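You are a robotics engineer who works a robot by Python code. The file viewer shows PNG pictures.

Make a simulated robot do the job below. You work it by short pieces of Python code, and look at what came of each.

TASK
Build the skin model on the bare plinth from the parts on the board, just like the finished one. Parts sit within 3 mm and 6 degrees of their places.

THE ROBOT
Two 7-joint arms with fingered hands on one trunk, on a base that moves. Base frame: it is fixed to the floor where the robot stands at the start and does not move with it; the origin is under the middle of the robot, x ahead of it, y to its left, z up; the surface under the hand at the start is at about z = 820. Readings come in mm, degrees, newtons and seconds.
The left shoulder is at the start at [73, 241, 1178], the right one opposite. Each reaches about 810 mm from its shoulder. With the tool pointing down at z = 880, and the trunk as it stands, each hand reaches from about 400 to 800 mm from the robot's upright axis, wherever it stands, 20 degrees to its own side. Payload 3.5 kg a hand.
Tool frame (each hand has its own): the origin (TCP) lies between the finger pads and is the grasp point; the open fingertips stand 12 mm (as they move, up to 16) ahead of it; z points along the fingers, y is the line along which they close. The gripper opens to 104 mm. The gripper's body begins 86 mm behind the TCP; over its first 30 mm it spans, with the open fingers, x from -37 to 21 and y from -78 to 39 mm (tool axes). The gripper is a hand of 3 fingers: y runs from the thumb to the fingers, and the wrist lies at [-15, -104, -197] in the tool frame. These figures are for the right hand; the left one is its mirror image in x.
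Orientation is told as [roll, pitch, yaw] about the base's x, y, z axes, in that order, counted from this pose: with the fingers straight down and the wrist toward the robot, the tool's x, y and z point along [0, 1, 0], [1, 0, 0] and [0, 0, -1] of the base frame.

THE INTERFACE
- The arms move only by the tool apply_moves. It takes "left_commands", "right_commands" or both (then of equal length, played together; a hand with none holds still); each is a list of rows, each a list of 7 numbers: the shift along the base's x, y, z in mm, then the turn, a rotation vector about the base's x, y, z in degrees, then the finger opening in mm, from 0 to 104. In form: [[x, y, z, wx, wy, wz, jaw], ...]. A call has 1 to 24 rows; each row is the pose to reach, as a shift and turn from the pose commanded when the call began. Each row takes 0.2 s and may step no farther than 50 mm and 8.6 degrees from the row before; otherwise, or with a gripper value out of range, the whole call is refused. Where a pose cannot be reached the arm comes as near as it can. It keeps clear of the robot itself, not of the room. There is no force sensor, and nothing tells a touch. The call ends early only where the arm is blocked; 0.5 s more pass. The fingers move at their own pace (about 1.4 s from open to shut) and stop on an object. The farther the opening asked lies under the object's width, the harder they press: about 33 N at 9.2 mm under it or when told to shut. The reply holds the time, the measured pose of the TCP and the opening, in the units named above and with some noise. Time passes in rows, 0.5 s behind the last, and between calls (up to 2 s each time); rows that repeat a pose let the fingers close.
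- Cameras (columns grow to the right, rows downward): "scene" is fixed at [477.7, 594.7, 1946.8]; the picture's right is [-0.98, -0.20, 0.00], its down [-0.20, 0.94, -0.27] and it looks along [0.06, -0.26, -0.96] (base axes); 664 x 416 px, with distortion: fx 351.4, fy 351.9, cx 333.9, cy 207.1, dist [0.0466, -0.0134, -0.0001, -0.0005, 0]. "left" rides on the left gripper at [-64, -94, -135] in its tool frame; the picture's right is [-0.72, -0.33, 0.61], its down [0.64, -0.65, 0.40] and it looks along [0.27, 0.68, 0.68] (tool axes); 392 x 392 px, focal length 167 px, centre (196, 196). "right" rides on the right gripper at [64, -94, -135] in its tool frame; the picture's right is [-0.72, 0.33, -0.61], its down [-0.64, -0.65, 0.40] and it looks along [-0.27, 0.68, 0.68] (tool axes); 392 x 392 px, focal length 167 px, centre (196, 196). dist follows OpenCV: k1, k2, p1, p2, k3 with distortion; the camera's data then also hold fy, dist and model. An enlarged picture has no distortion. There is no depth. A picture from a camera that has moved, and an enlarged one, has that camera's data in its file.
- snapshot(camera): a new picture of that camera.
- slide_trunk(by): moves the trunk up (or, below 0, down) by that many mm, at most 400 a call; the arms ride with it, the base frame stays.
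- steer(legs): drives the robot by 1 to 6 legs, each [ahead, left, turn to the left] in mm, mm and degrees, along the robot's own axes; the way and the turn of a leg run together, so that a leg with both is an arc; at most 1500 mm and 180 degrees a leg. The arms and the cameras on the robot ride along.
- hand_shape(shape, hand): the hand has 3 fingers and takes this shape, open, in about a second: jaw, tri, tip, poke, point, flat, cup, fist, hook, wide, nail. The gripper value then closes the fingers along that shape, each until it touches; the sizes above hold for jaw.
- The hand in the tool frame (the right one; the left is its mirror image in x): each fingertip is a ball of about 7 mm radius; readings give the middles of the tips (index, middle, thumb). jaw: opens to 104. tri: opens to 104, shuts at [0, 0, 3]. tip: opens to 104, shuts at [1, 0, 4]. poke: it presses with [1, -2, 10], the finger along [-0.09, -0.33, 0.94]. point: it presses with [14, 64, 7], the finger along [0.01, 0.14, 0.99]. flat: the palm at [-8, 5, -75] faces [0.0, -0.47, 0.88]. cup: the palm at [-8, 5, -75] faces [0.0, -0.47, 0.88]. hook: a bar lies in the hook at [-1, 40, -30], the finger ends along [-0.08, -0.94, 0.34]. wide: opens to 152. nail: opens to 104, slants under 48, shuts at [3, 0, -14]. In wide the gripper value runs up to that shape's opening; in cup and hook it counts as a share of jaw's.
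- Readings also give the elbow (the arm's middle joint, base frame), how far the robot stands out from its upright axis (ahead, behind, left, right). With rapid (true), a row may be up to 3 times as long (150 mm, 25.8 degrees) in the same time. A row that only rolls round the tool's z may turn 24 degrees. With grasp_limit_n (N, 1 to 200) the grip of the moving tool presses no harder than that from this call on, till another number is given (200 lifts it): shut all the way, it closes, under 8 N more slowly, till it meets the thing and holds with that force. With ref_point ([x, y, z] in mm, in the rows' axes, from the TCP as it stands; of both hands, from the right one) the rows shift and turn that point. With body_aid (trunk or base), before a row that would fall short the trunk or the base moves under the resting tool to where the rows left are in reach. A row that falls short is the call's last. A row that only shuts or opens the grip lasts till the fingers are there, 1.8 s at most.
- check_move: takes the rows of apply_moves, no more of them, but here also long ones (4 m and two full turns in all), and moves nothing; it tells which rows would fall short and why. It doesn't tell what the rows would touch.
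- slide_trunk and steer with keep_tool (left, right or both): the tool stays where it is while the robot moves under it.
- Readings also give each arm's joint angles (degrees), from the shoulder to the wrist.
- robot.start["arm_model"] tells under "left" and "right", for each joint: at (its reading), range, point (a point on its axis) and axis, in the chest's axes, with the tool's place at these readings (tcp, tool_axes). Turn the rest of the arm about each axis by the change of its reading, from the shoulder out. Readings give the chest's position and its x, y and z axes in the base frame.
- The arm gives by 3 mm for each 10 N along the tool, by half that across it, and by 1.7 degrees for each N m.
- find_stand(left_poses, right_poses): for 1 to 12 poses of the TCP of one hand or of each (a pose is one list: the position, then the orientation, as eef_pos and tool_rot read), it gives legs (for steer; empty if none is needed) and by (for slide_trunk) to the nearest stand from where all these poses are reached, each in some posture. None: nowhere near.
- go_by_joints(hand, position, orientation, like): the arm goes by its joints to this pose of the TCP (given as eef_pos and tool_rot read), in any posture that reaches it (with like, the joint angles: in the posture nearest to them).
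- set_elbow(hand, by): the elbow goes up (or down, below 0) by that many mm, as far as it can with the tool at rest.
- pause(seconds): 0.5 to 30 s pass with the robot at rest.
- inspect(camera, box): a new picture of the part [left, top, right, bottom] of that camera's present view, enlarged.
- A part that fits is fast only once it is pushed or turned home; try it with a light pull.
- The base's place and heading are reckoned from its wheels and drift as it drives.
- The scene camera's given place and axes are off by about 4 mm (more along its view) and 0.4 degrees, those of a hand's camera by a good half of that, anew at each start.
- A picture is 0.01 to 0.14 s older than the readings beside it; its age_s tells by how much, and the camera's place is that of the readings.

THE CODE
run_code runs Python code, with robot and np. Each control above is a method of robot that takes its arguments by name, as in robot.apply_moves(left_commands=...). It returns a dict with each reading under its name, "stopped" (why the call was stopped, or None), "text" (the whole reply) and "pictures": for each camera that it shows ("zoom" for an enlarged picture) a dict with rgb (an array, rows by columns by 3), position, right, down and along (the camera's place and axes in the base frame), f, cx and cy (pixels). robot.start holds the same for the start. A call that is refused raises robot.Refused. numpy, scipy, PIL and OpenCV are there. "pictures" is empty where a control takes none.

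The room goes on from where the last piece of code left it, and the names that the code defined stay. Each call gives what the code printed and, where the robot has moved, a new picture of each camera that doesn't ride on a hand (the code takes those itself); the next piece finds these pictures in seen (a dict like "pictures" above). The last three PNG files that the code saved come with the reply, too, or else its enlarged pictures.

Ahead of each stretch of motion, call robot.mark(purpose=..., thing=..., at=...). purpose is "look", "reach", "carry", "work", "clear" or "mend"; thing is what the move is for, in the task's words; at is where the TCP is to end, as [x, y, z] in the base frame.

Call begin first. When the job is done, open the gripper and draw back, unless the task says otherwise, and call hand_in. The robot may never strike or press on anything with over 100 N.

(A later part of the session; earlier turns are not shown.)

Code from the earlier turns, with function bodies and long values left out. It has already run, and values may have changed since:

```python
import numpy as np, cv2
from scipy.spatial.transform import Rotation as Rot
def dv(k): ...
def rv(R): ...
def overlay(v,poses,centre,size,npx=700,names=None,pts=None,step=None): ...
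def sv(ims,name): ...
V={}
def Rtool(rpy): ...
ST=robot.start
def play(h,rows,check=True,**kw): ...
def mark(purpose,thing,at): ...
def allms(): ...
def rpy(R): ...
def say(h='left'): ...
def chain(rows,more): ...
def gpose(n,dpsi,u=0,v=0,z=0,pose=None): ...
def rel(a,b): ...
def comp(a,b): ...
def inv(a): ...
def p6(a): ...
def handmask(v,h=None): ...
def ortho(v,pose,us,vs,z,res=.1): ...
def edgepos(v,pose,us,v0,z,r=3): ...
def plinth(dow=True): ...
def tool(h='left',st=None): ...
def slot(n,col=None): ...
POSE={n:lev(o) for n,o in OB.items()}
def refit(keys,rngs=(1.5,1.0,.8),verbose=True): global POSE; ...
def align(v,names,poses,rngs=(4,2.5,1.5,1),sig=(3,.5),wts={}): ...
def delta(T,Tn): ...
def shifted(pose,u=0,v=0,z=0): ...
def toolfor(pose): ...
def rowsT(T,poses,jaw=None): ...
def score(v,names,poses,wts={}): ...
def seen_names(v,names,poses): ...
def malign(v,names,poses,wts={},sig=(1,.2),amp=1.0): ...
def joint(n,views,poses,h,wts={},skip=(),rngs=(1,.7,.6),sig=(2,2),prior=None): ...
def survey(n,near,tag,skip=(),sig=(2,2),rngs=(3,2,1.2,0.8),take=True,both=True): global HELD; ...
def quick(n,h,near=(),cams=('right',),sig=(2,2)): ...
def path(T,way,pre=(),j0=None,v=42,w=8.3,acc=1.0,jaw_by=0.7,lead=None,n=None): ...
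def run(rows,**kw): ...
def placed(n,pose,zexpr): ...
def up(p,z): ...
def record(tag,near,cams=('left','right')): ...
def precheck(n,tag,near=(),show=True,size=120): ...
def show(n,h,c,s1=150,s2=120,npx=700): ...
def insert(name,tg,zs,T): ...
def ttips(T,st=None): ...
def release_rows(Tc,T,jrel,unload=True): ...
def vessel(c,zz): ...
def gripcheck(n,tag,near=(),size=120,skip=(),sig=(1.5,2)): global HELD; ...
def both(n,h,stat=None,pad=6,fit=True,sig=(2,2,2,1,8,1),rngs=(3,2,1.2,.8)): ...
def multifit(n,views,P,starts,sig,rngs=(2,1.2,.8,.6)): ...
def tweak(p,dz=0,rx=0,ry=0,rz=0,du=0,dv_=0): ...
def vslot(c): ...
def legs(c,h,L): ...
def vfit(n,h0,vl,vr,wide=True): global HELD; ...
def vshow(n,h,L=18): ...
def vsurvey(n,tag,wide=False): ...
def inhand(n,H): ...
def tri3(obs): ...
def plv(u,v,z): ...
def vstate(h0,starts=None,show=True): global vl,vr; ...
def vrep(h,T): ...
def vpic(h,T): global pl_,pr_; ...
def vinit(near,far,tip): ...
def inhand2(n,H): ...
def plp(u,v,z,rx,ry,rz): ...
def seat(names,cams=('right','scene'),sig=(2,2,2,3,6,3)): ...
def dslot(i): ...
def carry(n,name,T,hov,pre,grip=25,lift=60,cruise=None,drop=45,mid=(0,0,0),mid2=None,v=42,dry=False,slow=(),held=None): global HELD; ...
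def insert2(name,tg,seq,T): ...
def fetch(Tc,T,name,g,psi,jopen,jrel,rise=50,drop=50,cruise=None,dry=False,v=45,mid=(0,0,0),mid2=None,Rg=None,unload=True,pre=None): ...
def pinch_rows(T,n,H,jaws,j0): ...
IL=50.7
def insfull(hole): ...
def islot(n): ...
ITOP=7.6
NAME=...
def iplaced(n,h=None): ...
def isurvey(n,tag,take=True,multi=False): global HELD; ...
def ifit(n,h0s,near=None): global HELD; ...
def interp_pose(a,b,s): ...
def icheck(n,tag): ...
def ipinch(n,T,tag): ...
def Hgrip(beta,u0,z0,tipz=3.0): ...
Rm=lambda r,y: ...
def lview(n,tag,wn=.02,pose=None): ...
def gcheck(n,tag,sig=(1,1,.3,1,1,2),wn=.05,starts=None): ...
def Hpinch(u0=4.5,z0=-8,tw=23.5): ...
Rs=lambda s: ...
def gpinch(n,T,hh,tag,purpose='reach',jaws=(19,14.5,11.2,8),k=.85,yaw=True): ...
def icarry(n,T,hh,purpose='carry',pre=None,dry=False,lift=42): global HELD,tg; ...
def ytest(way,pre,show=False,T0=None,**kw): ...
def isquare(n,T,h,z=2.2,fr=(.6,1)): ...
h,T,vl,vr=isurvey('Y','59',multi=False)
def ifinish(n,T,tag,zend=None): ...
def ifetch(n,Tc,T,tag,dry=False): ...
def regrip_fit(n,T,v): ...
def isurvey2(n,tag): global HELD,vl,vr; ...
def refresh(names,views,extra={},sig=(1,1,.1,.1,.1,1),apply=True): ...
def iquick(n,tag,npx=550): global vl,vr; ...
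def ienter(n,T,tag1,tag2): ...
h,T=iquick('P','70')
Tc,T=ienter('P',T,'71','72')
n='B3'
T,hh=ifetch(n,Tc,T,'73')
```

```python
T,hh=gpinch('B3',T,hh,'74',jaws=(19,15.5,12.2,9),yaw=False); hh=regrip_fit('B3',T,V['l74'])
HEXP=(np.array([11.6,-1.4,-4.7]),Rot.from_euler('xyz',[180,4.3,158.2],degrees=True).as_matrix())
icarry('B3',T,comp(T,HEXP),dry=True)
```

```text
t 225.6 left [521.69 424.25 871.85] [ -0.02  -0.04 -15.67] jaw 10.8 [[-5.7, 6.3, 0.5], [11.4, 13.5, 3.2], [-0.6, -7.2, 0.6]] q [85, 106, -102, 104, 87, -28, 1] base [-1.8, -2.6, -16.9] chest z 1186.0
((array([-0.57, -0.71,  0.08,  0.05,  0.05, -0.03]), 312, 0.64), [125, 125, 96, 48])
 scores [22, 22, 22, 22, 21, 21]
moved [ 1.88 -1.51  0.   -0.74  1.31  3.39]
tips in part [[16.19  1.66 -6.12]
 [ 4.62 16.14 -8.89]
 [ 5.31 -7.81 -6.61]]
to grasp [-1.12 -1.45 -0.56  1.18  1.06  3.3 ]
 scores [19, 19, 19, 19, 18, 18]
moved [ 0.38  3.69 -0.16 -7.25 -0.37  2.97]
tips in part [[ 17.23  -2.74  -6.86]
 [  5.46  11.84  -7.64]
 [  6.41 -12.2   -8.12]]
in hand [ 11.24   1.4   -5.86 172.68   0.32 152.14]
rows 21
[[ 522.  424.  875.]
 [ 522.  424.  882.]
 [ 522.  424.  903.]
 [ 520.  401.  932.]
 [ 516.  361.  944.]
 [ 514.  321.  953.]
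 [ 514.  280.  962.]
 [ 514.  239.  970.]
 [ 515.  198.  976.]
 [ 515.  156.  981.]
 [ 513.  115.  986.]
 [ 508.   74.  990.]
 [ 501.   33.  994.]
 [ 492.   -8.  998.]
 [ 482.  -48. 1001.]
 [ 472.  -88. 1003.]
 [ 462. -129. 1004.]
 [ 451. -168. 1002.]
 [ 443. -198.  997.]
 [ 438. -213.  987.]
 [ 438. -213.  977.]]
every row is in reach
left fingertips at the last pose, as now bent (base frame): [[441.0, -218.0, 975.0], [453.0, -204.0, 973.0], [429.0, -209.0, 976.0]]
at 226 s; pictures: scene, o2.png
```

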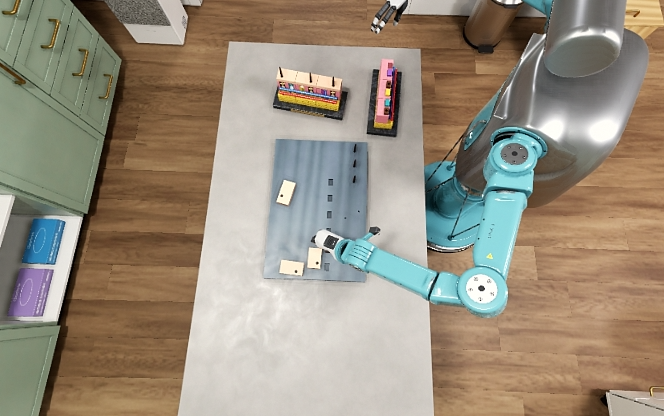

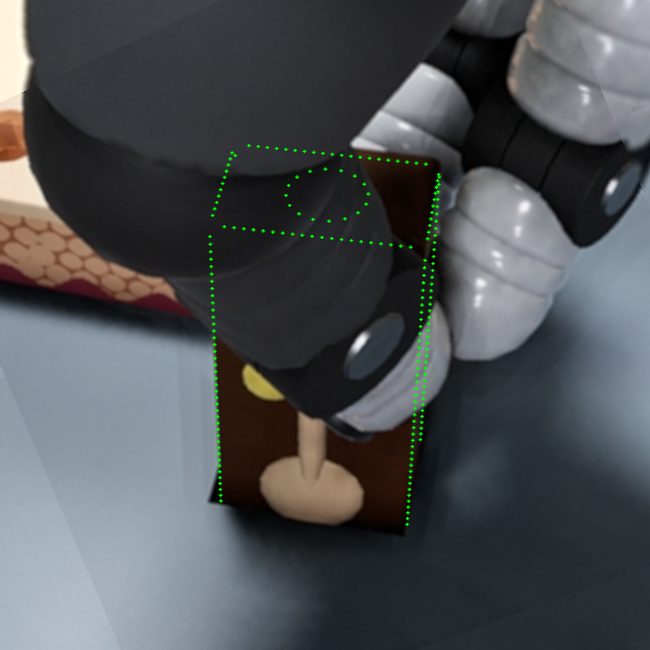

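```python
icarry('B3',T,comp(T,HEXP)); h,T=isurvey2('B3','75')
```

```text
rows 21
t 230.3 left [ 436.81 -211.45  977.73] [  3.77   1.6  -16.5 ] jaw 6.9 [[-5.7, 11.5, 4.2], [11.0, 11.6, 4.3], [-0.3, -11.4, 2.8]] q [96, -1, -89, 94, 52, -97, 91] base [-1.8, -2.6, -16.9] chest z 1186.7
  left ((array([ 0.51, -0.78, -0.11, -0.01,  0.05,  0.06]), 1844, 1.06), [569, 567, 357, 245])
  right ((array([ 0.29, -0.93,  0.82, -0.17,  0.09, -0.02]), 2421, 1.04), [639, 582, 485, 202])
 joint [('l', 'PL', 46, 1.0), ('l', 'D2', 168, 1.2), ('l', 'D3', 213, 0.8), ('l', 'B3', 85, 1.0), ('r', 'PL', 51, 1.3), ('r', 'D2', 140, 0.6), ('r', 'D3', 248, 0.6), ('r', 'B3', 121, 1.0)] sd [0.14 0.15 0.07 0.22 0.21 0.27]
 in hand [  11.49   -2.29   -3.26 -177.15    3.99  158.13] was [ 11.6  -1.4  -4.7 180.    4.3 158.2] left-only diff [-0.15  0.89  0.81 -1.39 -0.22  0.86]
 tool true [ 436.81 -212.07  977.37] [  3.74   1.65 -16.56] read [ 436.81 -211.45  977.73]
 scores [100, 100, 99, 99, 99, 98]
 joint [('l', 'D2', 168, 1.3), ('l', 'D3', 212, 0.9), ('l', 'B3', 87, 1.0), ('r', 'D2', 141, 0.6), ('r', 'D3', 248, 0.6), ('r', 'B3', 119, 1.0)] sd [0.14 0.15 0.07 0.22 0.21 0.27]
 in hand [  11.43   -2.35   -3.37 -177.09    3.95  158.12]
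foot vs pocket mouth [-1.06  0.22  7.91  2.77  0.14  0.01]
tips in part [[ 20.49   6.    -9.32]
 [  5.06  12.36  -8.67]
 [  7.07 -13.09  -6.01]]
at 230 s; pictures: scene, o1.png
```

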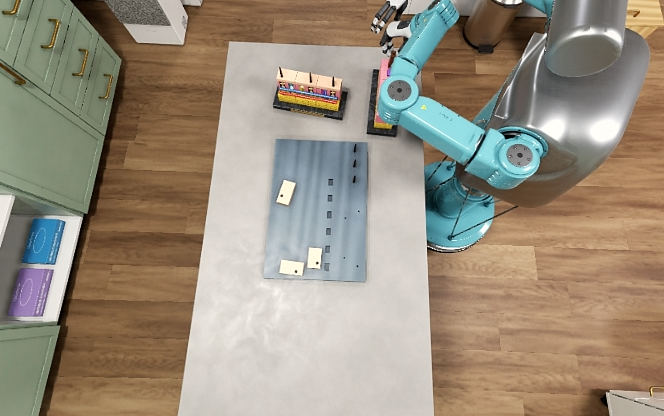

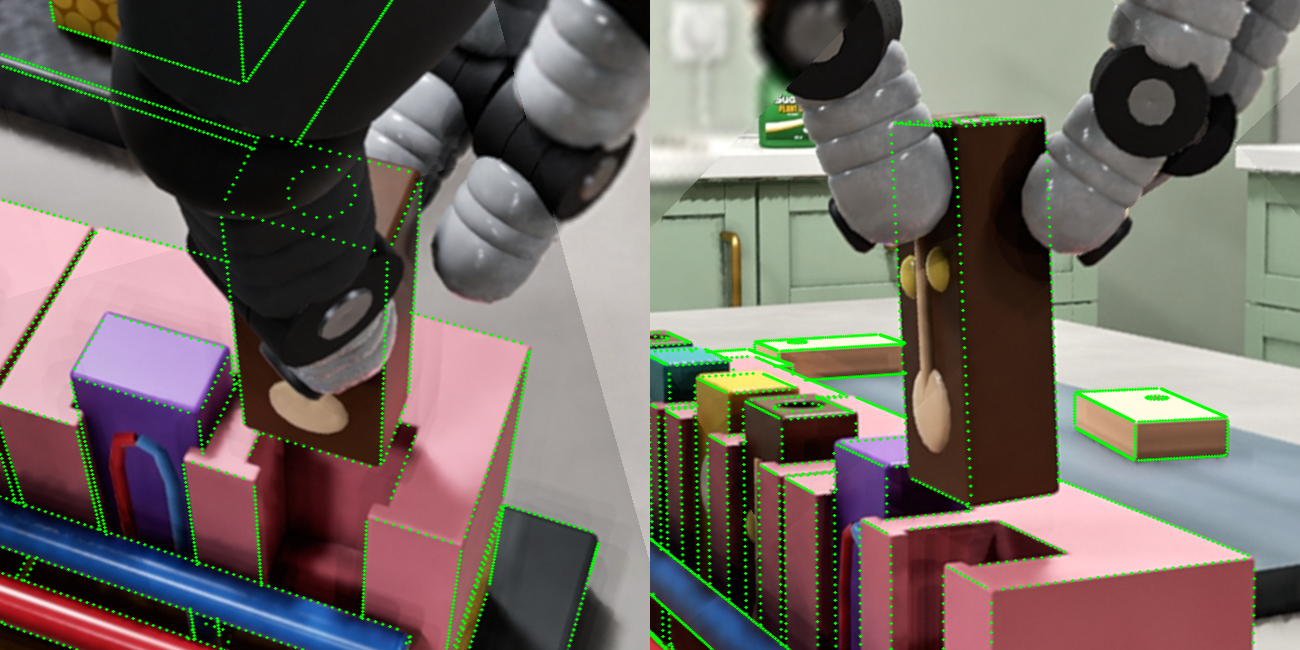

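```python
refresh(['D2','D3'],[vl,vr],{n:h}); tg=islot(n)
isquare('B3',T,h,z=2.6); h,T=iquick('B3','76')
```

```text
fit D2 [('l', 228, 0.98), ('r', 188, 0.57)] sd [0.05 0.08 0.05 0.06 0.07 0.05]
D2 moved [-0.18  0.03  0.01  0.01  0.01  0.04]
 fit D3 [('l', 285, 0.75), ('r', 327, 0.31)] sd [0.05 0.04 0.03 0.05 0.06 0.04]
D3 moved [ 0.05  0.03 -0.04  0.05 -0.    0.07]
t 231.0 left [ 439.31 -212.3   972.58] [  2.81   4.2  -16.52] jaw 6.9 [[-5.7, 11.5, 4.2], [11.0, 11.6, 4.3], [-0.3, -11.4, 2.8]] q [95, 0, -88, 92, 54, -96, 89] base [-1.8, -2.6, -16.9] chest z 1186.7
  left ((array([-0.3 ,  0.5 ,  0.  ,  0.03, -0.06,  0.09]), 1841, 1.0), [595, 594, 358, 275])
  right ((array([ 0.39, -0.69,  0.65, -0.14,  0.08, -0.02]), 2432, 1.06), [636, 604, 491, 202])
 joint [('l', 'PL', 49, 0.6), ('l', 'D2', 169, 1.0), ('l', 'D3', 216, 0.7), ('l', 'B3', 84, 0.8), ('r', 'PL', 50, 1.2), ('r', 'D2', 142, 0.6), ('r', 'D3', 231, 0.5), ('r', 'B3', 116, 1.0)] sd [0.14 0.15 0.07 0.22 0.21 0.28]
 in hand [  11.53   -2.23   -3.2  -177.08    3.97  158.23] was [  11.43   -2.35   -3.37 -177.09    3.95  158.12] left-only diff [ 0.11  0.01  0.17 -0.02  0.14  1.05]
 tool true [ 438.92 -211.77  972.24] [  2.9    4.16 -16.6 ] read [ 439.31 -212.3   972.58]
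foot vs pocket mouth [-1.36  0.26  2.59  0.13  0.27 -0.18]
at 231 s; pictures: scene, o1.png
```

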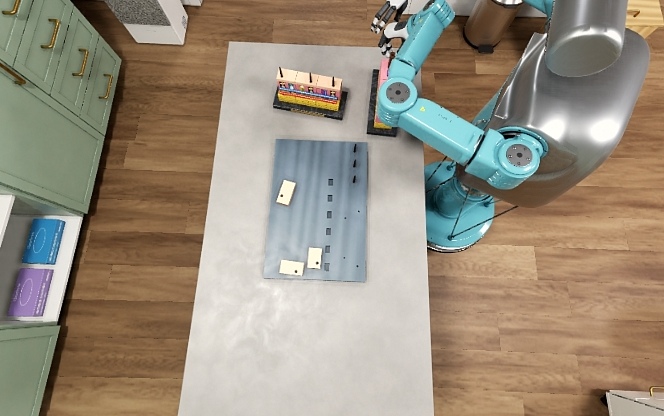

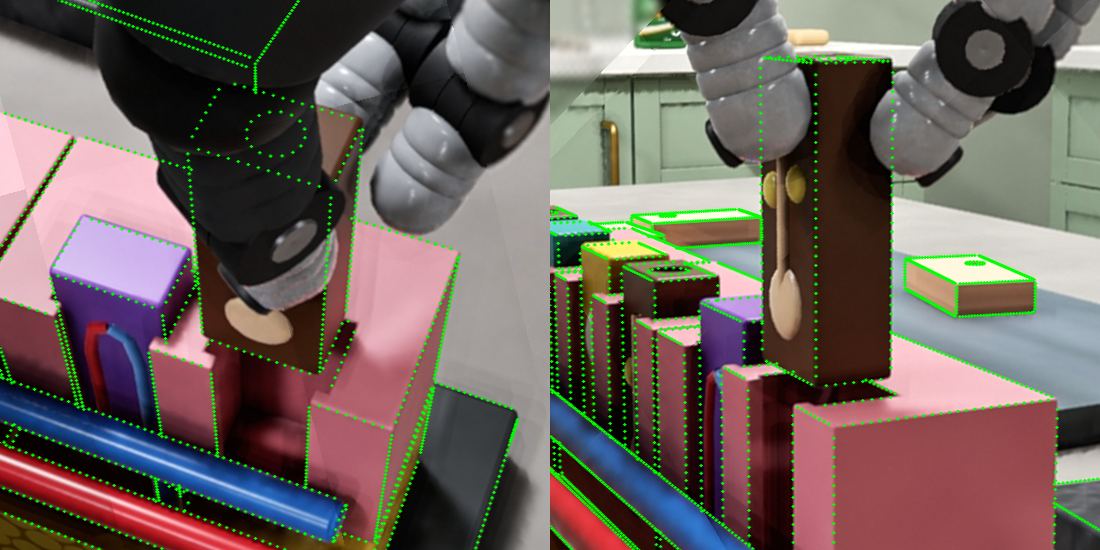

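```python
def ienter(n,T,tag1,tag2,zs=(.6,-6)):
    mark('work',NAME[n],toolfor(shifted(tg,z=-30))[0])
    play('left',rowsT(T,[toolfor(shifted(tg,z=z)) for z in zs])); say()
    h,T=iquick(n,tag1); e=p6(rel(tg,shifted(h,z=-IL)))+[0,0,IL,0,0,0]
    if e[2]<-4.3 and np.abs(e[:2]).max()<1.2 and np.abs(e[3:]).max()<3.5: return ifinish(n,T,tag2)
    print('NOT IN'); return None,T
Tc,T=ienter('B3',T,'77','78',zs=(2,.6,-6))
```

```text
t 232.1 left [ 440.83 -212.65  964.24] [  2.8    4.2  -16.15] jaw 6.9 [[-5.7, 11.5, 4.2], [11.0, 11.6, 4.3], [-0.3, -11.4, 2.8]] q [95, 0, -89, 91, 54, -94, 90] base [-1.8, -2.6, -16.9] chest z 1186.3
  left ((array([ 0.86,  0.86, -1.16,  0.17,  0.18,  0.38]), 1811, 1.02), [572, 571, 296, 252])
  right ((array([ 0.38, -0.44,  0.75, -0.15,  0.05,  0.  ]), 2480, 1.0), [642, 634, 457, 223])
 joint [('l', 'PL', 48, 0.8), ('l', 'D2', 167, 1.1), ('l', 'D3', 203, 0.7), ('l', 'B3', 73, 0.7), ('r', 'PL', 49, 1.3), ('r', 'D2', 144, 0.6), ('r', 'D3', 224, 0.5), ('r', 'B3', 103, 1.1)] sd [0.14 0.17 0.07 0.29 0.23 0.31]
 in hand [  12.07   -1.85   -3.43 -178.15    4.76  158.07] was [  11.53   -2.23   -3.2  -177.08    3.97  158.23] left-only diff [ 0.38 -0.02  0.06  0.17  0.8   0.92]
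 tool true [ 439.36 -213.08  963.38] [  2.87   4.22 -16.64] read [ 440.83 -212.65  964.24]
foot vs pocket mouth [ 0.34  0.16 -6.03 -0.99 -0.53 -0.01]
down to -29.630415836824582
t 234.2 left [ 437.9  -213.22  939.45] [  3.65   3.69 -16.05] jaw 22.3 [[-6.5, 19.9, 3.7], [10.9, 20.0, 5.3], [0.7, -20.4, 2.6]] q [93, -1, -92, 91, 51, -93, 91] base [-1.8, -2.6, -16.9] chest z 1186.3
 fit B3 [('l', 37, 1.09), ('r', 82, 0.45)] sd [0.09 0.11 0.06 0.32 0.29 0.5 ]
vs seat [ 0.1  -0.02  0.29 -0.57  0.28  0.09]
at 234 s; pictures: scene, o1.png
```

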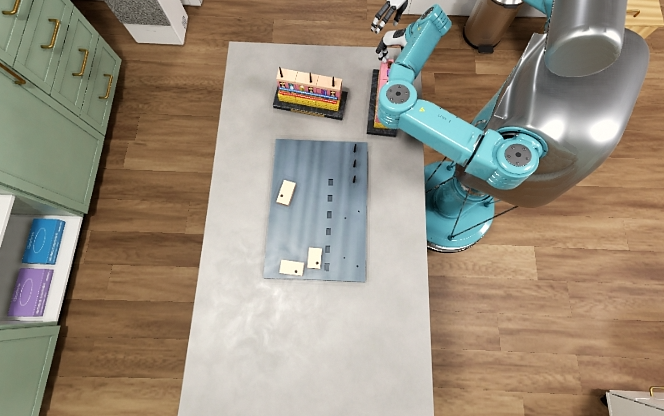

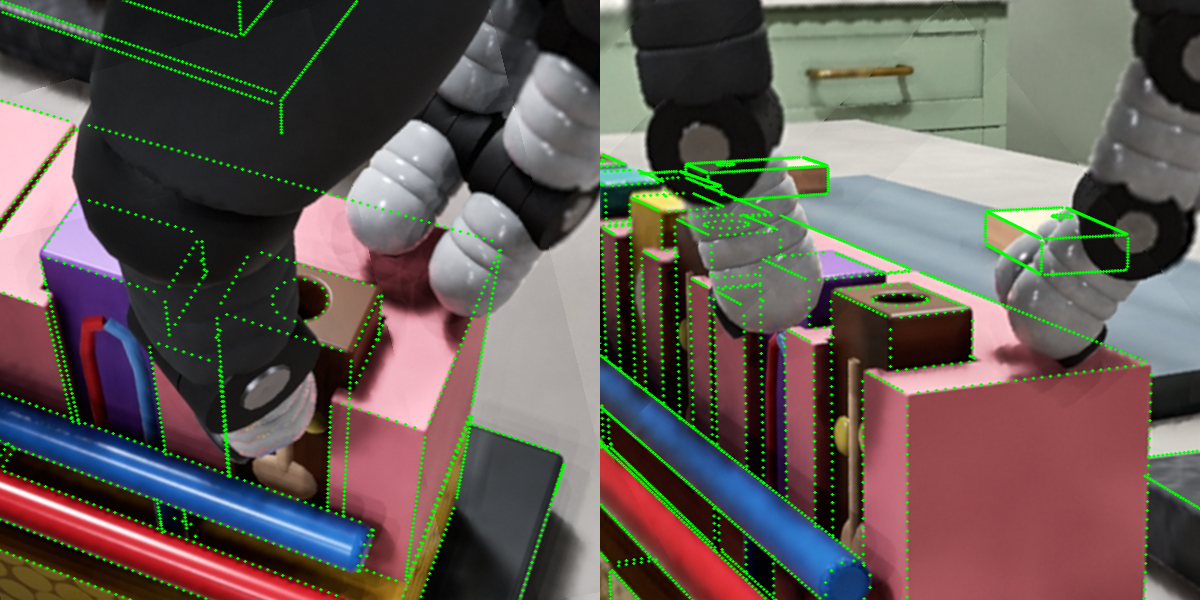

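```python
for k in('E1','E2','E3'): print(k,p6(POSE[k]),p6(slot(k)))
def eslot(i): return shifted(POSE['D%d'%i],0,0,dv('Hd'))
zg=12.4
gE3=gpose('E3',0,0,6,zg); pE3=gpose('E3',0,0,6,zg,pose=eslot(3)); print(gE3,pE3)
gE2=gpose('E2',90,2,0,zg); pE2=gpose('E2',90,2,0,zg,pose=eslot(2)); gE1=gpose('E1',90,2,0,zg); pE1=gpose('E1',90,2,0,zg,pose=eslot(1))
T0=Tc
def cm(poses,T0): return robot.check_move(left_commands=poses)['text']
def lrow(T0,p,psi,j=60,dpsi=None):
    r=rv(Rtool([0,0,psi])@T0[1].T); return [float(a) for a in np.r_[np.array(p)-T0[0],r,j]]
print(cm([lrow(T0,(490,-30,985),10),lrow(T0,(600,200,950),50),lrow(T0,gE3[0],gE3[1]),lrow(T0,(640,230,930),45),lrow(T0,(520,100,1000),-10),lrow(T0,(470,-60,1000),-50),lrow(T0,up(pE3[0],30),pE3[1]),lrow(T0,pE3[0],pE3[1])],T0))
print(robot.find_stand(left_poses=[list(gE2[0])+[0,0,gE2[1]],list(pE2[0])+[0,0,pE2[1]]])['text'])
print(ST['text'])
```

```text
E1 [556.78 470.97 835.22   0.     0.   -83.02] [435.57 -44.71 922.88   0.     0.   -85.16]
E2 [ 619.06  513.79  835.22    0.      0.   -176.14] [ 441.2  -111.21  922.88    0.      0.    -85.16]
E3 [692.87 281.59 835.22   0.     0.    85.17] [ 447.51 -185.78  922.88    0.      0.    -85.16]
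(array([686.89, 282.09, 847.62]), np.float64(85.16753183352961)) (array([ 454.3 , -185.09,  935.28]), np.float64(-84.67153402385392))
every row is in reach
left fingertips at the last pose, as now bent (base frame): [[450.0, -205.0, 931.0], [467.0, -204.0, 930.0], [452.0, -164.0, 932.0]]
legs: [[0.0, 150.0, 0.0]]
by: -100.0
time_s: 234.2
left_eef_pos: [437.2, -213.3, 939.7]
left_tool_rot: [3.7, 3.7, -16.0]
left_grip_width: 22.3
left_shape: jaw
left_fingertips: [[-6.5, 19.9, 3.7], [10.9, 20.0, 5.3], [0.7, -20.4, 2.6]]
left_joint angles: [92.6, -1.0, -91.6, 90.7, 51.3, -93.4, 91.2]
left_elbow: [415.4, 88.6, 1151.3]
right_eef_pos: [479.4, -369.8, 905.7]
right_tool_rot: [0.0, -25.1, 54.7]
right_grip_width: 103.6
right_shape: jaw
right_fingertips: [[5.7, 58.1, 3.2], [-10.7, 57.8, 3.4], [0.1, -59.0, 2.0]]
right_joint angles: [57.1, 46.1, -48.3, 73.5, 118.3, -60.0, -71.3]
right_elbow: [113.1, -497.2, 1049.4]
left joints allow a turn about the tool's z of: [140.0, -50.0]
trunk travel left (down, up): [-281.0, 473.0]
robot x, y, heading: [-1.8, -2.6, -16.9]
stands out: [606.0, 240.0, 294.0, 517.0]
chest position: [49.8, -15.3, 1186.3]
chest axes: [[0.9453, -0.293, -0.1434], [0.296, 0.9552, 0.0], [0.137, -0.0425, 0.9897]]
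at 234 s; pictures: scene
```

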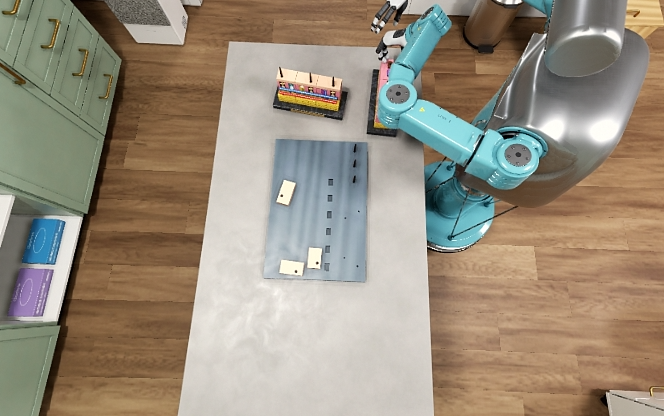

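```python
NAME.update({'E1':'epidermis plate','E2':'epidermis plate','E3':'epidermis plate','H1':'hair','H2':'hair','H3':'hair'})
n='E3'; g,psi=gpose('E3',0,0,5,zg)
way=[(up(Tc[0],22),Tc[1],28),((468,-60,980),0,36),((540,130,962),35,62),((660,262,915),78,92),(up(g,30),psi,96),(up(g,4),psi,96)]
rows=path(Tc,way,v=46,lead=1,acc=1.7); print(len(rows)); mark('reach',NAME[n],g); run(rows); say()
T,v=precheck('E3','79',size=130); print('tips in part',(ttips(T)-POSE[n][0])@POSE[n][1])
```

```text
18
t 238.3 left [688.02 281.09 851.5 ] [-0.24  0.08 85.44] jaw 96.0 [[-6.1, 55.3, 4.0], [11.8, 54.6, 3.8], [-0.3, -55.9, 2.8]] q [86, 39, -95, 54, 57, -92, 122] base [-1.8, -2.6, -16.9] chest z 1189.2
 left ((array([ 0.66, -0.53,  0.33, -0.04,  0.02, -0.08]), 146, 0.27), [129, 129, 71, 45])
 tool true [689.09 281.55 851.49] [-0.24  0.08 85.45] part in tool [  -3.7     0.36   16.29 -179.76    0.08   90.28]
tips in part [[ 54.96  -2.08  12.22]
 [ 54.18  15.82  12.35]
 [-56.26   3.18  13.55]]
at 238 s; pictures: scene, o2.png
```

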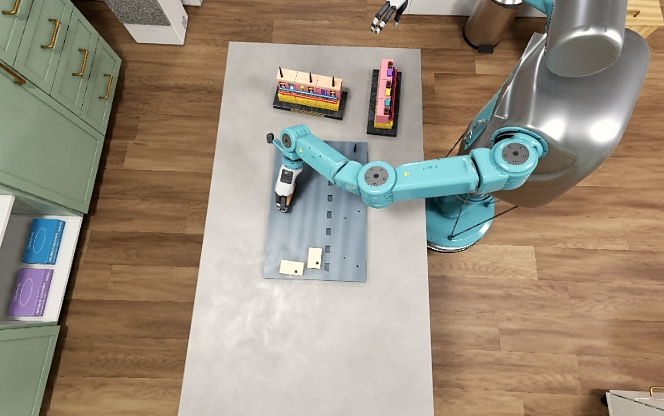

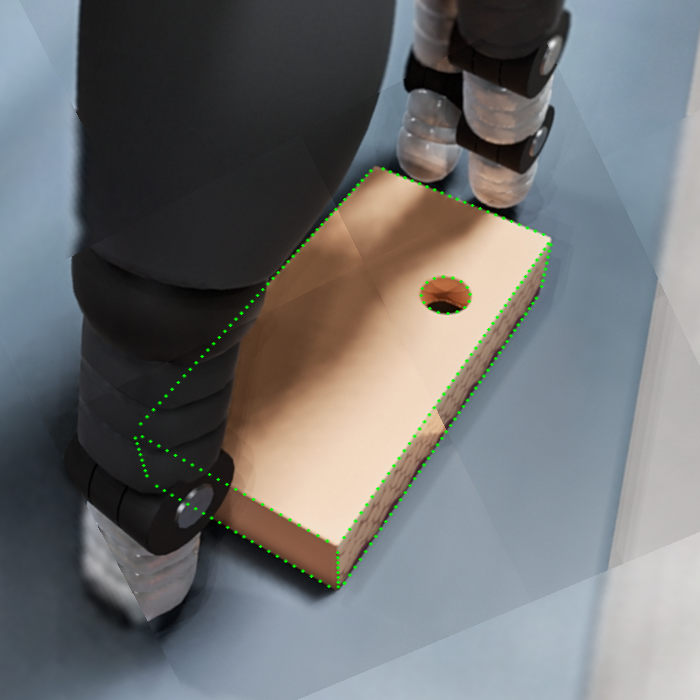

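```python
g,psi=gpose('E3',0,0.3,4.6,12.2); dl=np.r_[g-T[0],0,0,0]; dl[:2]*=.8; dl[2]*=.93
mark('reach',NAME[n],g); run([list(dl*.7)+[90],list(dl)+[85],list(dl)+[0]],grasp_limit_n=18); say()
def echeck(n,tag):
    v,T=lview(n,tag,.02); hh=multifit(n,[v],POSE,[tweak(POSE[n],dz,0,0,0,a,b) for dz in(0,1.5) for a,b in((0,0),(1.5,0),(-1.5,0),(0,1.5),(0,-1.5))],(2,2,1.5,3,3,3),rngs=(2,1.2,.8,.6)); print('moved',p6(rel(POSE[n],hh))); print('tips in part',(ttips(T)-hh[0])@hh[1]); print('in hand',p6(rel(T,hh)))
    sv([overlay(v,{**POSE,n:hh},shifted(hh,z=8)[0],120,700,[n])],'o2'); return T,hh
T,hh=echeck('E3','80')
```

```text
t 239.8 left [688.55 282.54 847.64] [-0.3   0.02 85.44] jaw 82.9 [[-6.3, 45.2, 4.9], [11.0, 45.3, 3.4], [0.5, -43.5, 3.5]] q [85, 39, -95, 54, 57, -92, 122] base [-1.8, -2.6, -16.9] chest z 1189.2
((array([-0.62,  0.23, -0.08, -0.01, -0.08,  0.01]), 130, 0.37), [5, 5, 4, 2])
 scores [112, 112, 112, 112, 112, 112]
moved [ 0.17  0.08 -0.27  0.09 -0.13  0.06]
tips in part [[ 45.21  -1.79   8.13]
 [ 45.26  15.52   9.53]
 [-43.51   4.75   9.71]]
in hand [  -4.33    0.01   13.13 -179.68    0.14   90.18]
at 240 s; pictures: scene, o2.png
```

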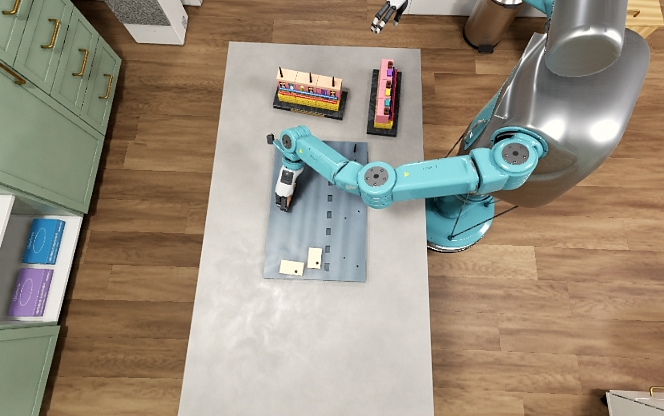

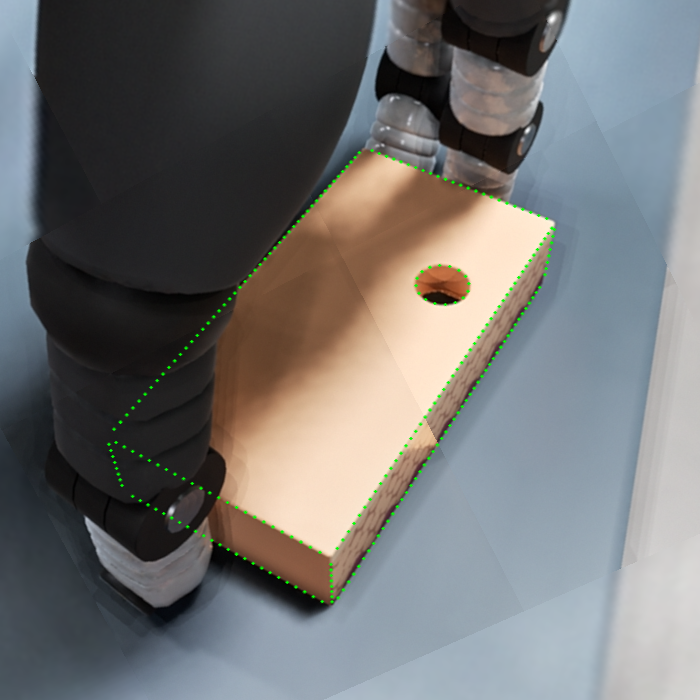

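```python
HELD=rel(T,hh); tg=eslot(3); tp=toolfor(shifted(tg,z=14)); p=T[0]; a0=rpy(T[1])[2]; print(tp[0],rpy(tp[1]))
way=[(up(p,40),a0-3,None),((625,220,935),48,None),((525,100,980),-8,None),((468,-60,988),-56,None),(tp[0]+[1,22,24],-81,None),(up(tp[0],9),tp[1],None),(tp[0],tp[1],None)]
rows=path(T,way,pre=[[0]*6+[0],[0,0,3,0,0,0,0],[0,0,11,0,0,0,0]],v=46,w=10.8,lead=1,acc=1.5); print(len(rows)); print(np.round(np.array(rows)[:,[0,1,2,5]]+np.r_[p,a0])); print(robot.check_move(left_commands=rows[:24])['text'])
```

```text
[ 452.71 -185.25  949.98] [ -0.32   0.14 -84.5 ]
22
[[ 688.  282.  848.   85.]
 [ 688.  282.  851.   85.]
 [ 688.  282.  859.   85.]
 [ 688.  282.  881.   84.]
 [ 676.  270.  908.   73.]
 [ 655.  250.  920.   63.]
 [ 633.  229.  931.   52.]
 [ 614.  208.  941.   42.]
 [ 594.  188.  952.   31.]
 [ 574.  167.  962.   21.]
 [ 555.  144.  970.   10.]
 [ 537.  120.  977.   -0.]
 [ 521.   93.  981.  -11.]
 [ 507.   63.  983.  -21.]
 [ 493.   28.  985.  -31.]
 [ 481.   -8.  987.  -42.]
 [ 471.  -47.  988.  -52.]
 [ 463.  -87.  987.  -63.]
 [ 457. -128.  982.  -73.]
 [ 454. -164.  974.  -81.]
 [ 453. -184.  962.  -84.]
 [ 453. -185.  950.  -84.]]
every row is in reach
left fingertips at the last pose, as now bent (base frame): [[450.0, -230.0, 945.0], [467.0, -228.0, 945.0], [447.0, -141.0, 946.0]]
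at 240 s; pictures: scene
```

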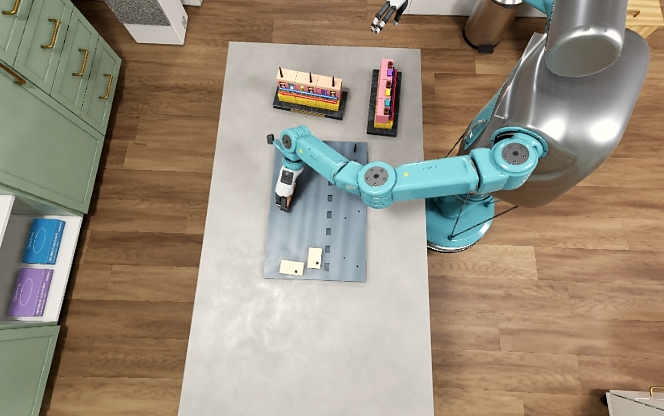

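```python
rows=path(T,way,pre=[[0]*6+[0],[0,0,3,0,0,0,0],[0,0,11,0,0,0,0]],v=44,w=9.9,lead=1,acc=1.5); print(len(rows))
mark('carry',NAME[n],tp[0]); run(rows,rapid=True); POSE.pop(n); say()
def esurvey(n,tag,near,npx=700):
    global vl,vr
    h,T,vl,vr=survey(n,near,tag,sig=(2,2)); print('vs slot',p6(rel(tg,h))); print('tips in part',(ttips(T)-h[0])@h[1]); show(n,h,shifted(h,z=0)[0],140,110,npx); return h,T
h,T=esurvey('E3','81',['D2','D3','B2','P','B3'])
```

```text
23
t 244.9 left [ 451.77 -184.84  949.87] [ -0.4    0.3  -84.49] jaw 77.7 [[-6.2, 43.6, 4.6], [10.5, 43.6, 3.6], [0.5, -43.5, 3.5]] q [96, 21, -94, 96, 81, -49, 11] base [-1.8, -2.6, -16.9] chest z 1188.8
  left ((array([-0.14, -1.14, -0.9 , -0.05,  0.19,  0.04]), 1281, 0.92), [437, 434, 190, 165])
  right ((array([ 0.18, -0.52,  0.76, -0.17,  0.1 , -0.04]), 2164, 1.04), [574, 426, 269, 165])
 joint [('l', 'D2', 186, 0.5), ('l', 'D3', 133, 0.9), ('l', 'B2', 80, 3.2), ('l', 'P', 15, 3.1), ('l', 'B3', 24, 1.8), ('l', 'E3', 176, 0.8), ('r', 'PL', 43, 1.3), ('r', 'D2', 126, 0.7), ('r', 'D3', 222, 0.9), ('r', 'B2', 44, 2.5), ('r', 'P', 23, 1.8), ('r', 'B3', 49, 2.1), ('r', 'E3', 170, 0.4)] sd [0.05 0.07 0.05 0.06 0.1  0.06]
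 in hand [ -4.43  -0.02  12.56 179.94  -0.17  89.9 ] was [  -4.33    0.01   13.13 -179.68    0.14   90.18] left-only diff [ 0.47  0.26 -0.82  0.   -0.24 -0.08]
 tool true [ 451.1  -184.7   950.38] [ -0.47   0.36 -84.56] read [ 451.77 -184.84  949.87]
vs slot [-0.78 -1.68 14.98 -0.53  0.53  0.22]
tips in part [[ 43.59  -1.85   8.09]
 [ 43.62  14.85   9.11]
 [-43.5    5.     8.94]]
at 245 s; pictures: scene, o1.png
```

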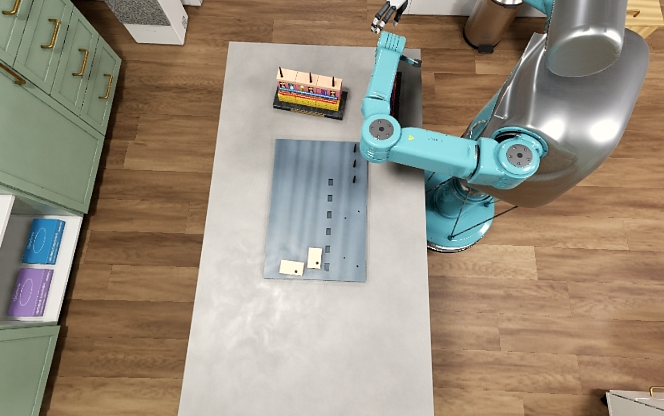

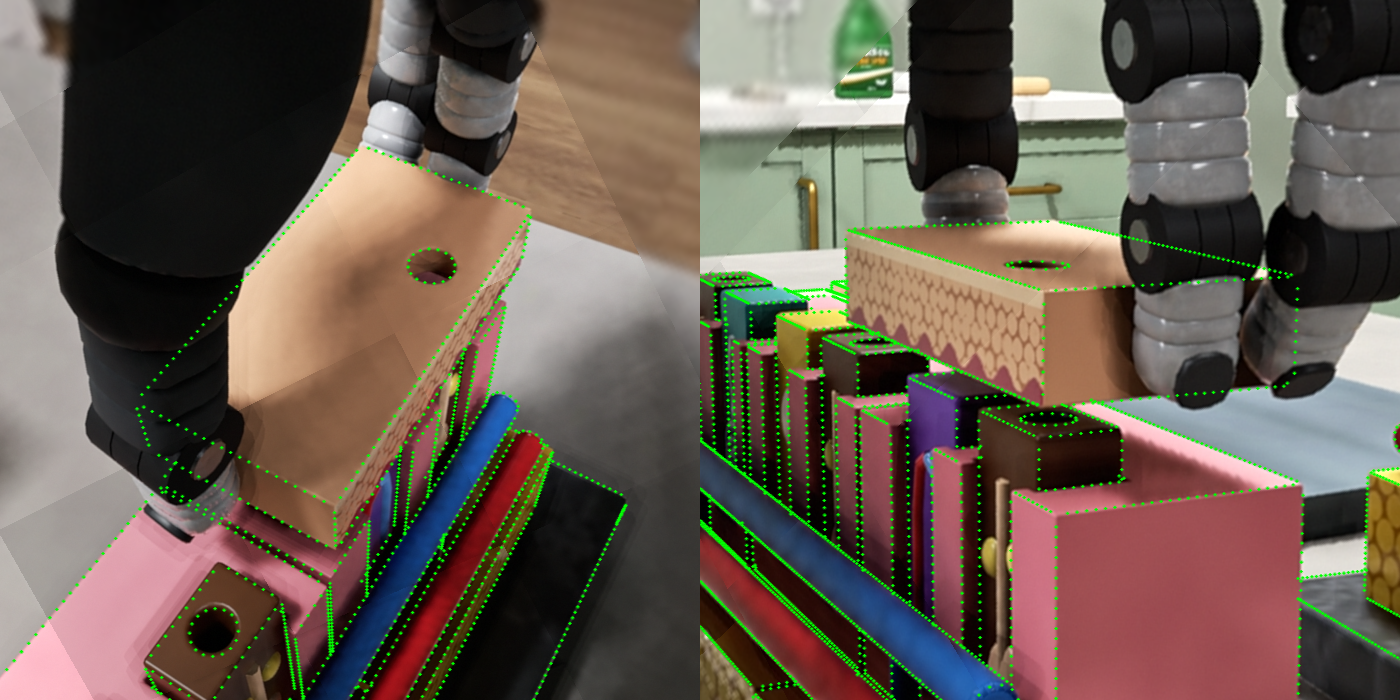

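```python
def headfit(names,views,extra={},apply=True):
    for k in names:
        P={**{a:b for a,b in POSE.items() if a!=k},**extra}; nom=shifted(islot(k),z=-IL+ITOP)
        f=multifit(k,views,P,[tweak(nom,.3,0,0,0,a,b) for a,b in((0,0),(.6,0),(-.6,0),(0,.6),(0,-.6))],(1,1,.6,1,1,2),rngs=(1,.7,.5)); print(k,'vs nominal',p6(rel(nom,f)))
        if apply: POSE[k]=f
headfit(['P','B3'],[V['l78'],V['r78']])
headfit(['B2'],[V['l78'],V['r78'],vl,vr])
headfit(['B1','T','Y'],[V['l66'],V['r66'],V['l60'],V['l72']])
h,T,vl,vr=survey('E3',['D2','D3','B2','P','B3'],'81',take=False); print('vs slot',p6(rel(tg,h)))
```

```text
scores [33, 32, 29, 29, 26]
P vs nominal [ 0.25 -0.14  0.31  0.76 -0.44 -0.33]
 scores [73, 72, 71, 71, 68]
B3 vs nominal [ 0.13 -0.03  0.3  -0.59  0.27  0.18]
 scores [140, 139, 139, 131, 125]
B2 vs nominal [ 0.49  0.38  0.29 -0.04  0.9   0.86]
 scores [162, 152, 152, 150, 149]
B1 vs nominal [-0.56  0.73  0.05  0.28 -0.77 -1.31]
 scores [91, 88, 88, 86, 80]
T vs nominal [-0.93 -0.09 -0.14  1.07 -1.23 -1.92]
 scores [65, 65, 65, 64, 64]
Y vs nominal [ 0.42 -0.12  0.48  0.74 -0.25 -0.04]
  left ((array([-0.12, -1.08, -0.97, -0.02,  0.17,  0.03]), 1301, 0.95), [460, 459, 196, 160])
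  right ((array([ 0.25, -0.5 ,  0.64, -0.17,  0.09, -0.02]), 2178, 0.99), [616, 439, 296, 171])
 joint [('l', 'D2', 188, 0.5), ('l', 'D3', 133, 0.9), ('l', 'B2', 83, 0.8), ('l', 'P', 12, 2.6), ('l', 'B3', 22, 2.0), ('l', 'E3', 177, 0.8), ('r', 'PL', 43, 1.4), ('r', 'D2', 125, 0.6), ('r', 'D3', 221, 0.6), ('r', 'B2', 36, 0.7), ('r', 'P', 24, 1.5), ('r', 'B3', 56, 0.6), ('r', 'E3', 168, 0.4)] sd [0.05 0.07 0.05 0.06 0.11 0.06]
 in hand [ -4.44  -0.04  12.54 179.93  -0.21  89.89] was [ -4.43  -0.02  12.56 179.94  -0.17  89.9 ] left-only diff [ 0.49  0.26 -0.82  0.02 -0.27 -0.09]
 tool true [ 451.11 -184.68  950.42] [ -0.48   0.34 -84.56] read [ 451.77 -184.84  949.87]
vs slot [-0.81 -1.68 15.04 -0.55  0.55  0.22]
at 245 s; pictures: none, as the robot has not moved
```

```python
tg=shifted(eslot(3),.1,0,0)
mark('carry',NAME[n],toolfor(tg)[0]); play('left',rowsT(T,[toolfor(shifted(tg,z=z)) for z in(11.3,9.5)])); say()
h,T=esurvey('E3','82',['D2','D3','B2','B3'],550)
```

```text
t 245.5 left [ 453.36 -185.99  944.72] [  0.05  -0.04 -84.44] jaw 77.7 [[-6.2, 43.6, 4.6], [10.5, 43.6, 3.6], [0.5, -43.5, 3.5]] q [95, 21, -94, 96, 80, -49, 11] base [-1.8, -2.6, -16.9] chest z 1188.8
  left ((array([ 0.08, -0.52,  0.03, -0.07,  0.13,  0.06]), 1273, 0.97), [455, 452, 352, 139])
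  right ((array([ 0.34, -0.61,  0.45, -0.17,  0.09, -0.02]), 2110, 0.94), [558, 481, 292, 151])
 joint [('l', 'D2', 190, 0.6), ('l', 'D3', 133, 1.0), ('l', 'B2', 81, 0.9), ('l', 'B3', 25, 2.0), ('l', 'E3', 172, 0.7), ('r', 'PL', 42, 1.6), ('r', 'D2', 128, 0.7), ('r', 'D3', 205, 0.7), ('r', 'B2', 19, 0.5), ('r', 'B3', 22, 0.6), ('r', 'E3', 164, 0.6)] sd [0.05 0.07 0.05 0.06 0.11 0.07]
 in hand [ -4.46  -0.05  12.48 179.86  -0.17  89.92] was [ -4.44  -0.04  12.54 179.93  -0.21  89.89] left-only diff [ 0.43  0.24 -0.77  0.08 -0.23 -0.09]
 tool true [ 452.98 -185.8   944.52] [  0.08  -0.03 -84.51] read [ 453.36 -185.99  944.72]
vs slot [ 0.45  0.17  9.15 -0.07  0.14  0.24]
tips in part [[ 43.62  -1.82   8.01]
 [ 43.65  14.88   9.05]
 [-43.47   5.     8.86]]
at 246 s; pictures: scene, o1.png
```

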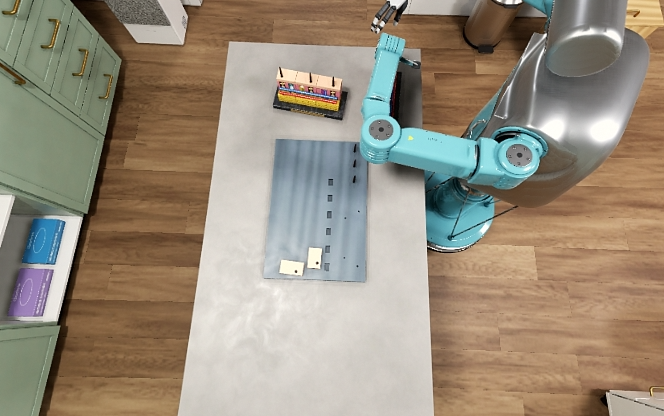

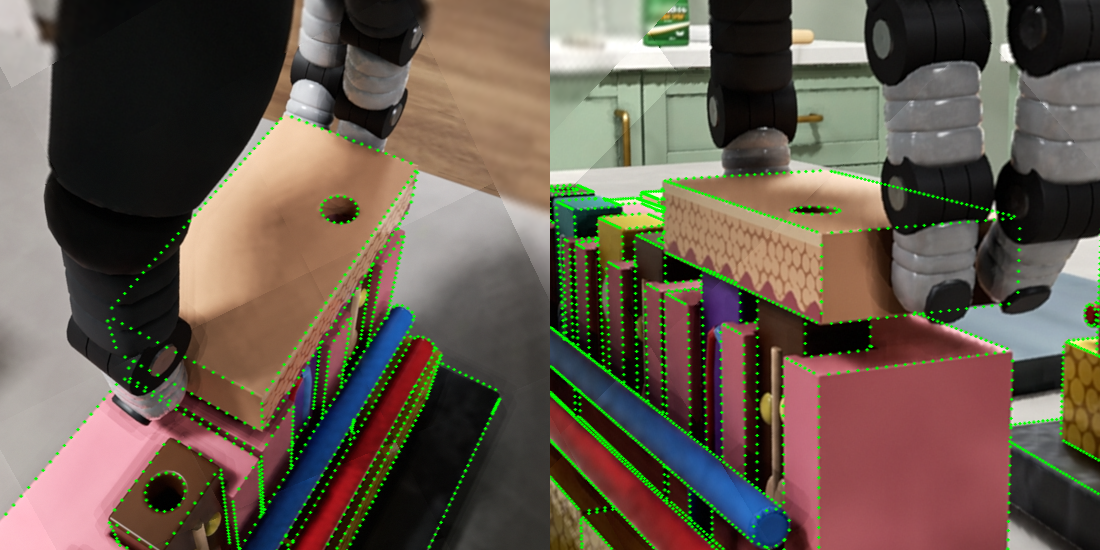

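```python
mark('work',NAME[n],toolfor(tg)[0]); play('left',rowsT(T,[toolfor(shifted(tg,.15,0,z)) for z in(7,3)])); say()
h,T=esurvey('E3','83',['D2','D3','B2'],550)
```

```text
t 246.2 left [ 453.64 -185.78  938.44] [  0.16  -0.58 -84.96] jaw 77.7 [[-6.2, 43.6, 4.6], [10.5, 43.6, 3.6], [0.5, -43.5, 3.5]] q [94, 21, -94, 96, 80, -48, 10] base [-1.8, -2.6, -16.9] chest z 1188.8
  left ((array([-0.41, -1.  , -0.5 , -0.07,  0.11,  0.01]), 1253, 0.92), [454, 453, 290, 153])
  right ((array([ 0.25, -0.86,  0.58, -0.15,  0.11, -0.04]), 2165, 1.02), [542, 504, 318, 159])
 joint [('l', 'D2', 185, 0.5), ('l', 'D3', 130, 0.8), ('l', 'B2', 82, 0.9), ('l', 'E3', 159, 0.8), ('r', 'PL', 42, 1.6), ('r', 'D2', 125, 0.7), ('r', 'D3', 202, 0.7), ('r', 'B2', 22, 0.7), ('r', 'E3', 163, 0.5)] sd [0.05 0.07 0.05 0.07 0.12 0.07]
 in hand [ -4.52  -0.08  12.41 179.75  -0.16  89.89] was [ -4.46  -0.05  12.48 179.86  -0.17  89.92] left-only diff [-0.33  0.43  1.09  3.88  0.01  0.6 ]
 tool true [ 453.15 -185.    938.74] [  0.19  -0.53 -85.01] read [ 453.64 -185.78  938.44]
vs slot [-0.29  0.39  3.44 -0.07 -0.38 -0.23]
tips in part [[ 43.65  -1.8    7.93]
 [ 43.68  14.89   9.  ]
 [-43.44   5.06   8.82]]
at 246 s; pictures: scene, o1.png
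```

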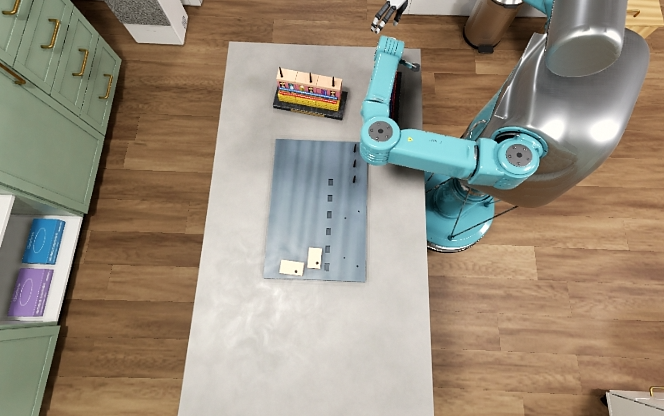

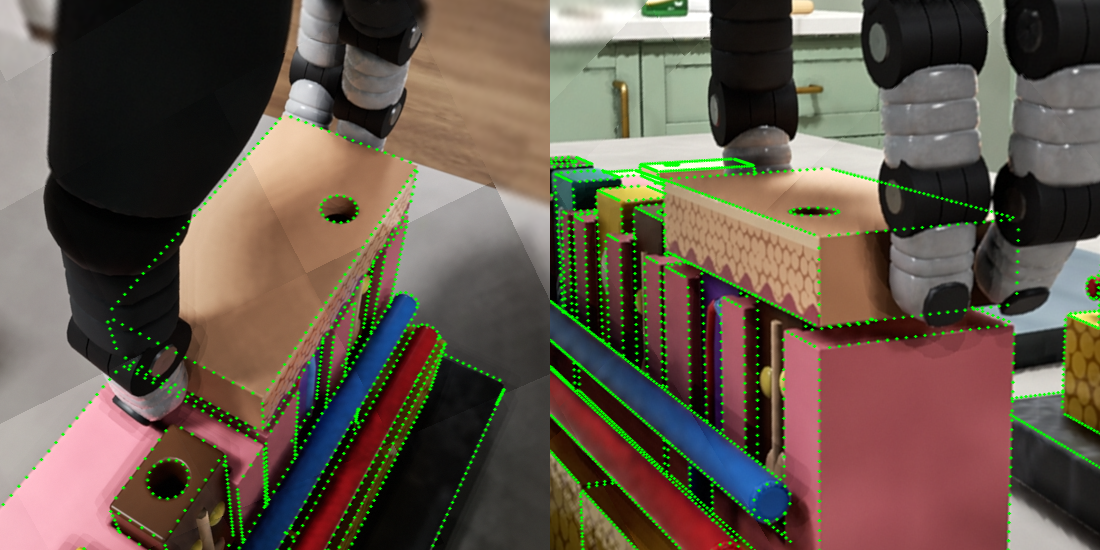

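```python
seq=[toolfor(shifted(tg,-.05,.15,z)) for z in(.5,-1.6)]; play('left',rowsT(T,seq)); say(); Tc=seq[-1]
h,T=esurvey('E3','84',['D2','D3','B2'],650)
```

```text
t 246.7 left [ 452.78 -185.65  935.65] [  0.09  -0.08 -84.39] jaw 77.3 [[-6.2, 43.6, 4.6], [10.5, 43.6, 3.6], [0.5, -43.5, 3.5]] q [94, 20, -95, 96, 79, -48, 11] base [-1.8, -2.6, -16.9] chest z 1188.9
  left ((array([ 0.63,  1.07, -0.62,  0.13,  0.14,  0.17]), 1221, 0.97), [435, 362, 255, 129])
  right ((array([ 0.46, -0.73,  0.41, -0.19,  0.09, -0.03]), 2127, 0.95), [529, 350, 285, 151])
 joint [('l', 'D2', 185, 0.6), ('l', 'D3', 126, 0.8), ('l', 'B2', 80, 1.2), ('l', 'E3', 161, 0.6), ('r', 'PL', 43, 1.0), ('r', 'D2', 128, 0.7), ('r', 'D3', 167, 0.7), ('r', 'B2', 26, 1.4), ('r', 'E3', 76, 0.7)] sd [0.08 0.13 0.08 0.14 0.16 0.1 ]
 in hand [  -3.41    1.4    14.27 -179.03    0.54   90.22] was [ -4.52  -0.08  12.41 179.75  -0.16  89.89] left-only diff [ 0.24 -0.01  0.13 -0.07 -0.68 -0.09]
 tool true [ 452.13 -185.45  935.1 ] [  0.06   0.11 -84.62] read [ 452.78 -185.65  935.65]
vs slot [ 1.42  0.41 -2.05  1.03 -0.43 -0.17]
tips in part [[ 42.3   -2.47   9.32]
 [ 42.25  14.25  10.04]
 [-44.81   3.93  11.13]]
at 247 s; pictures: scene, o1.png
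```

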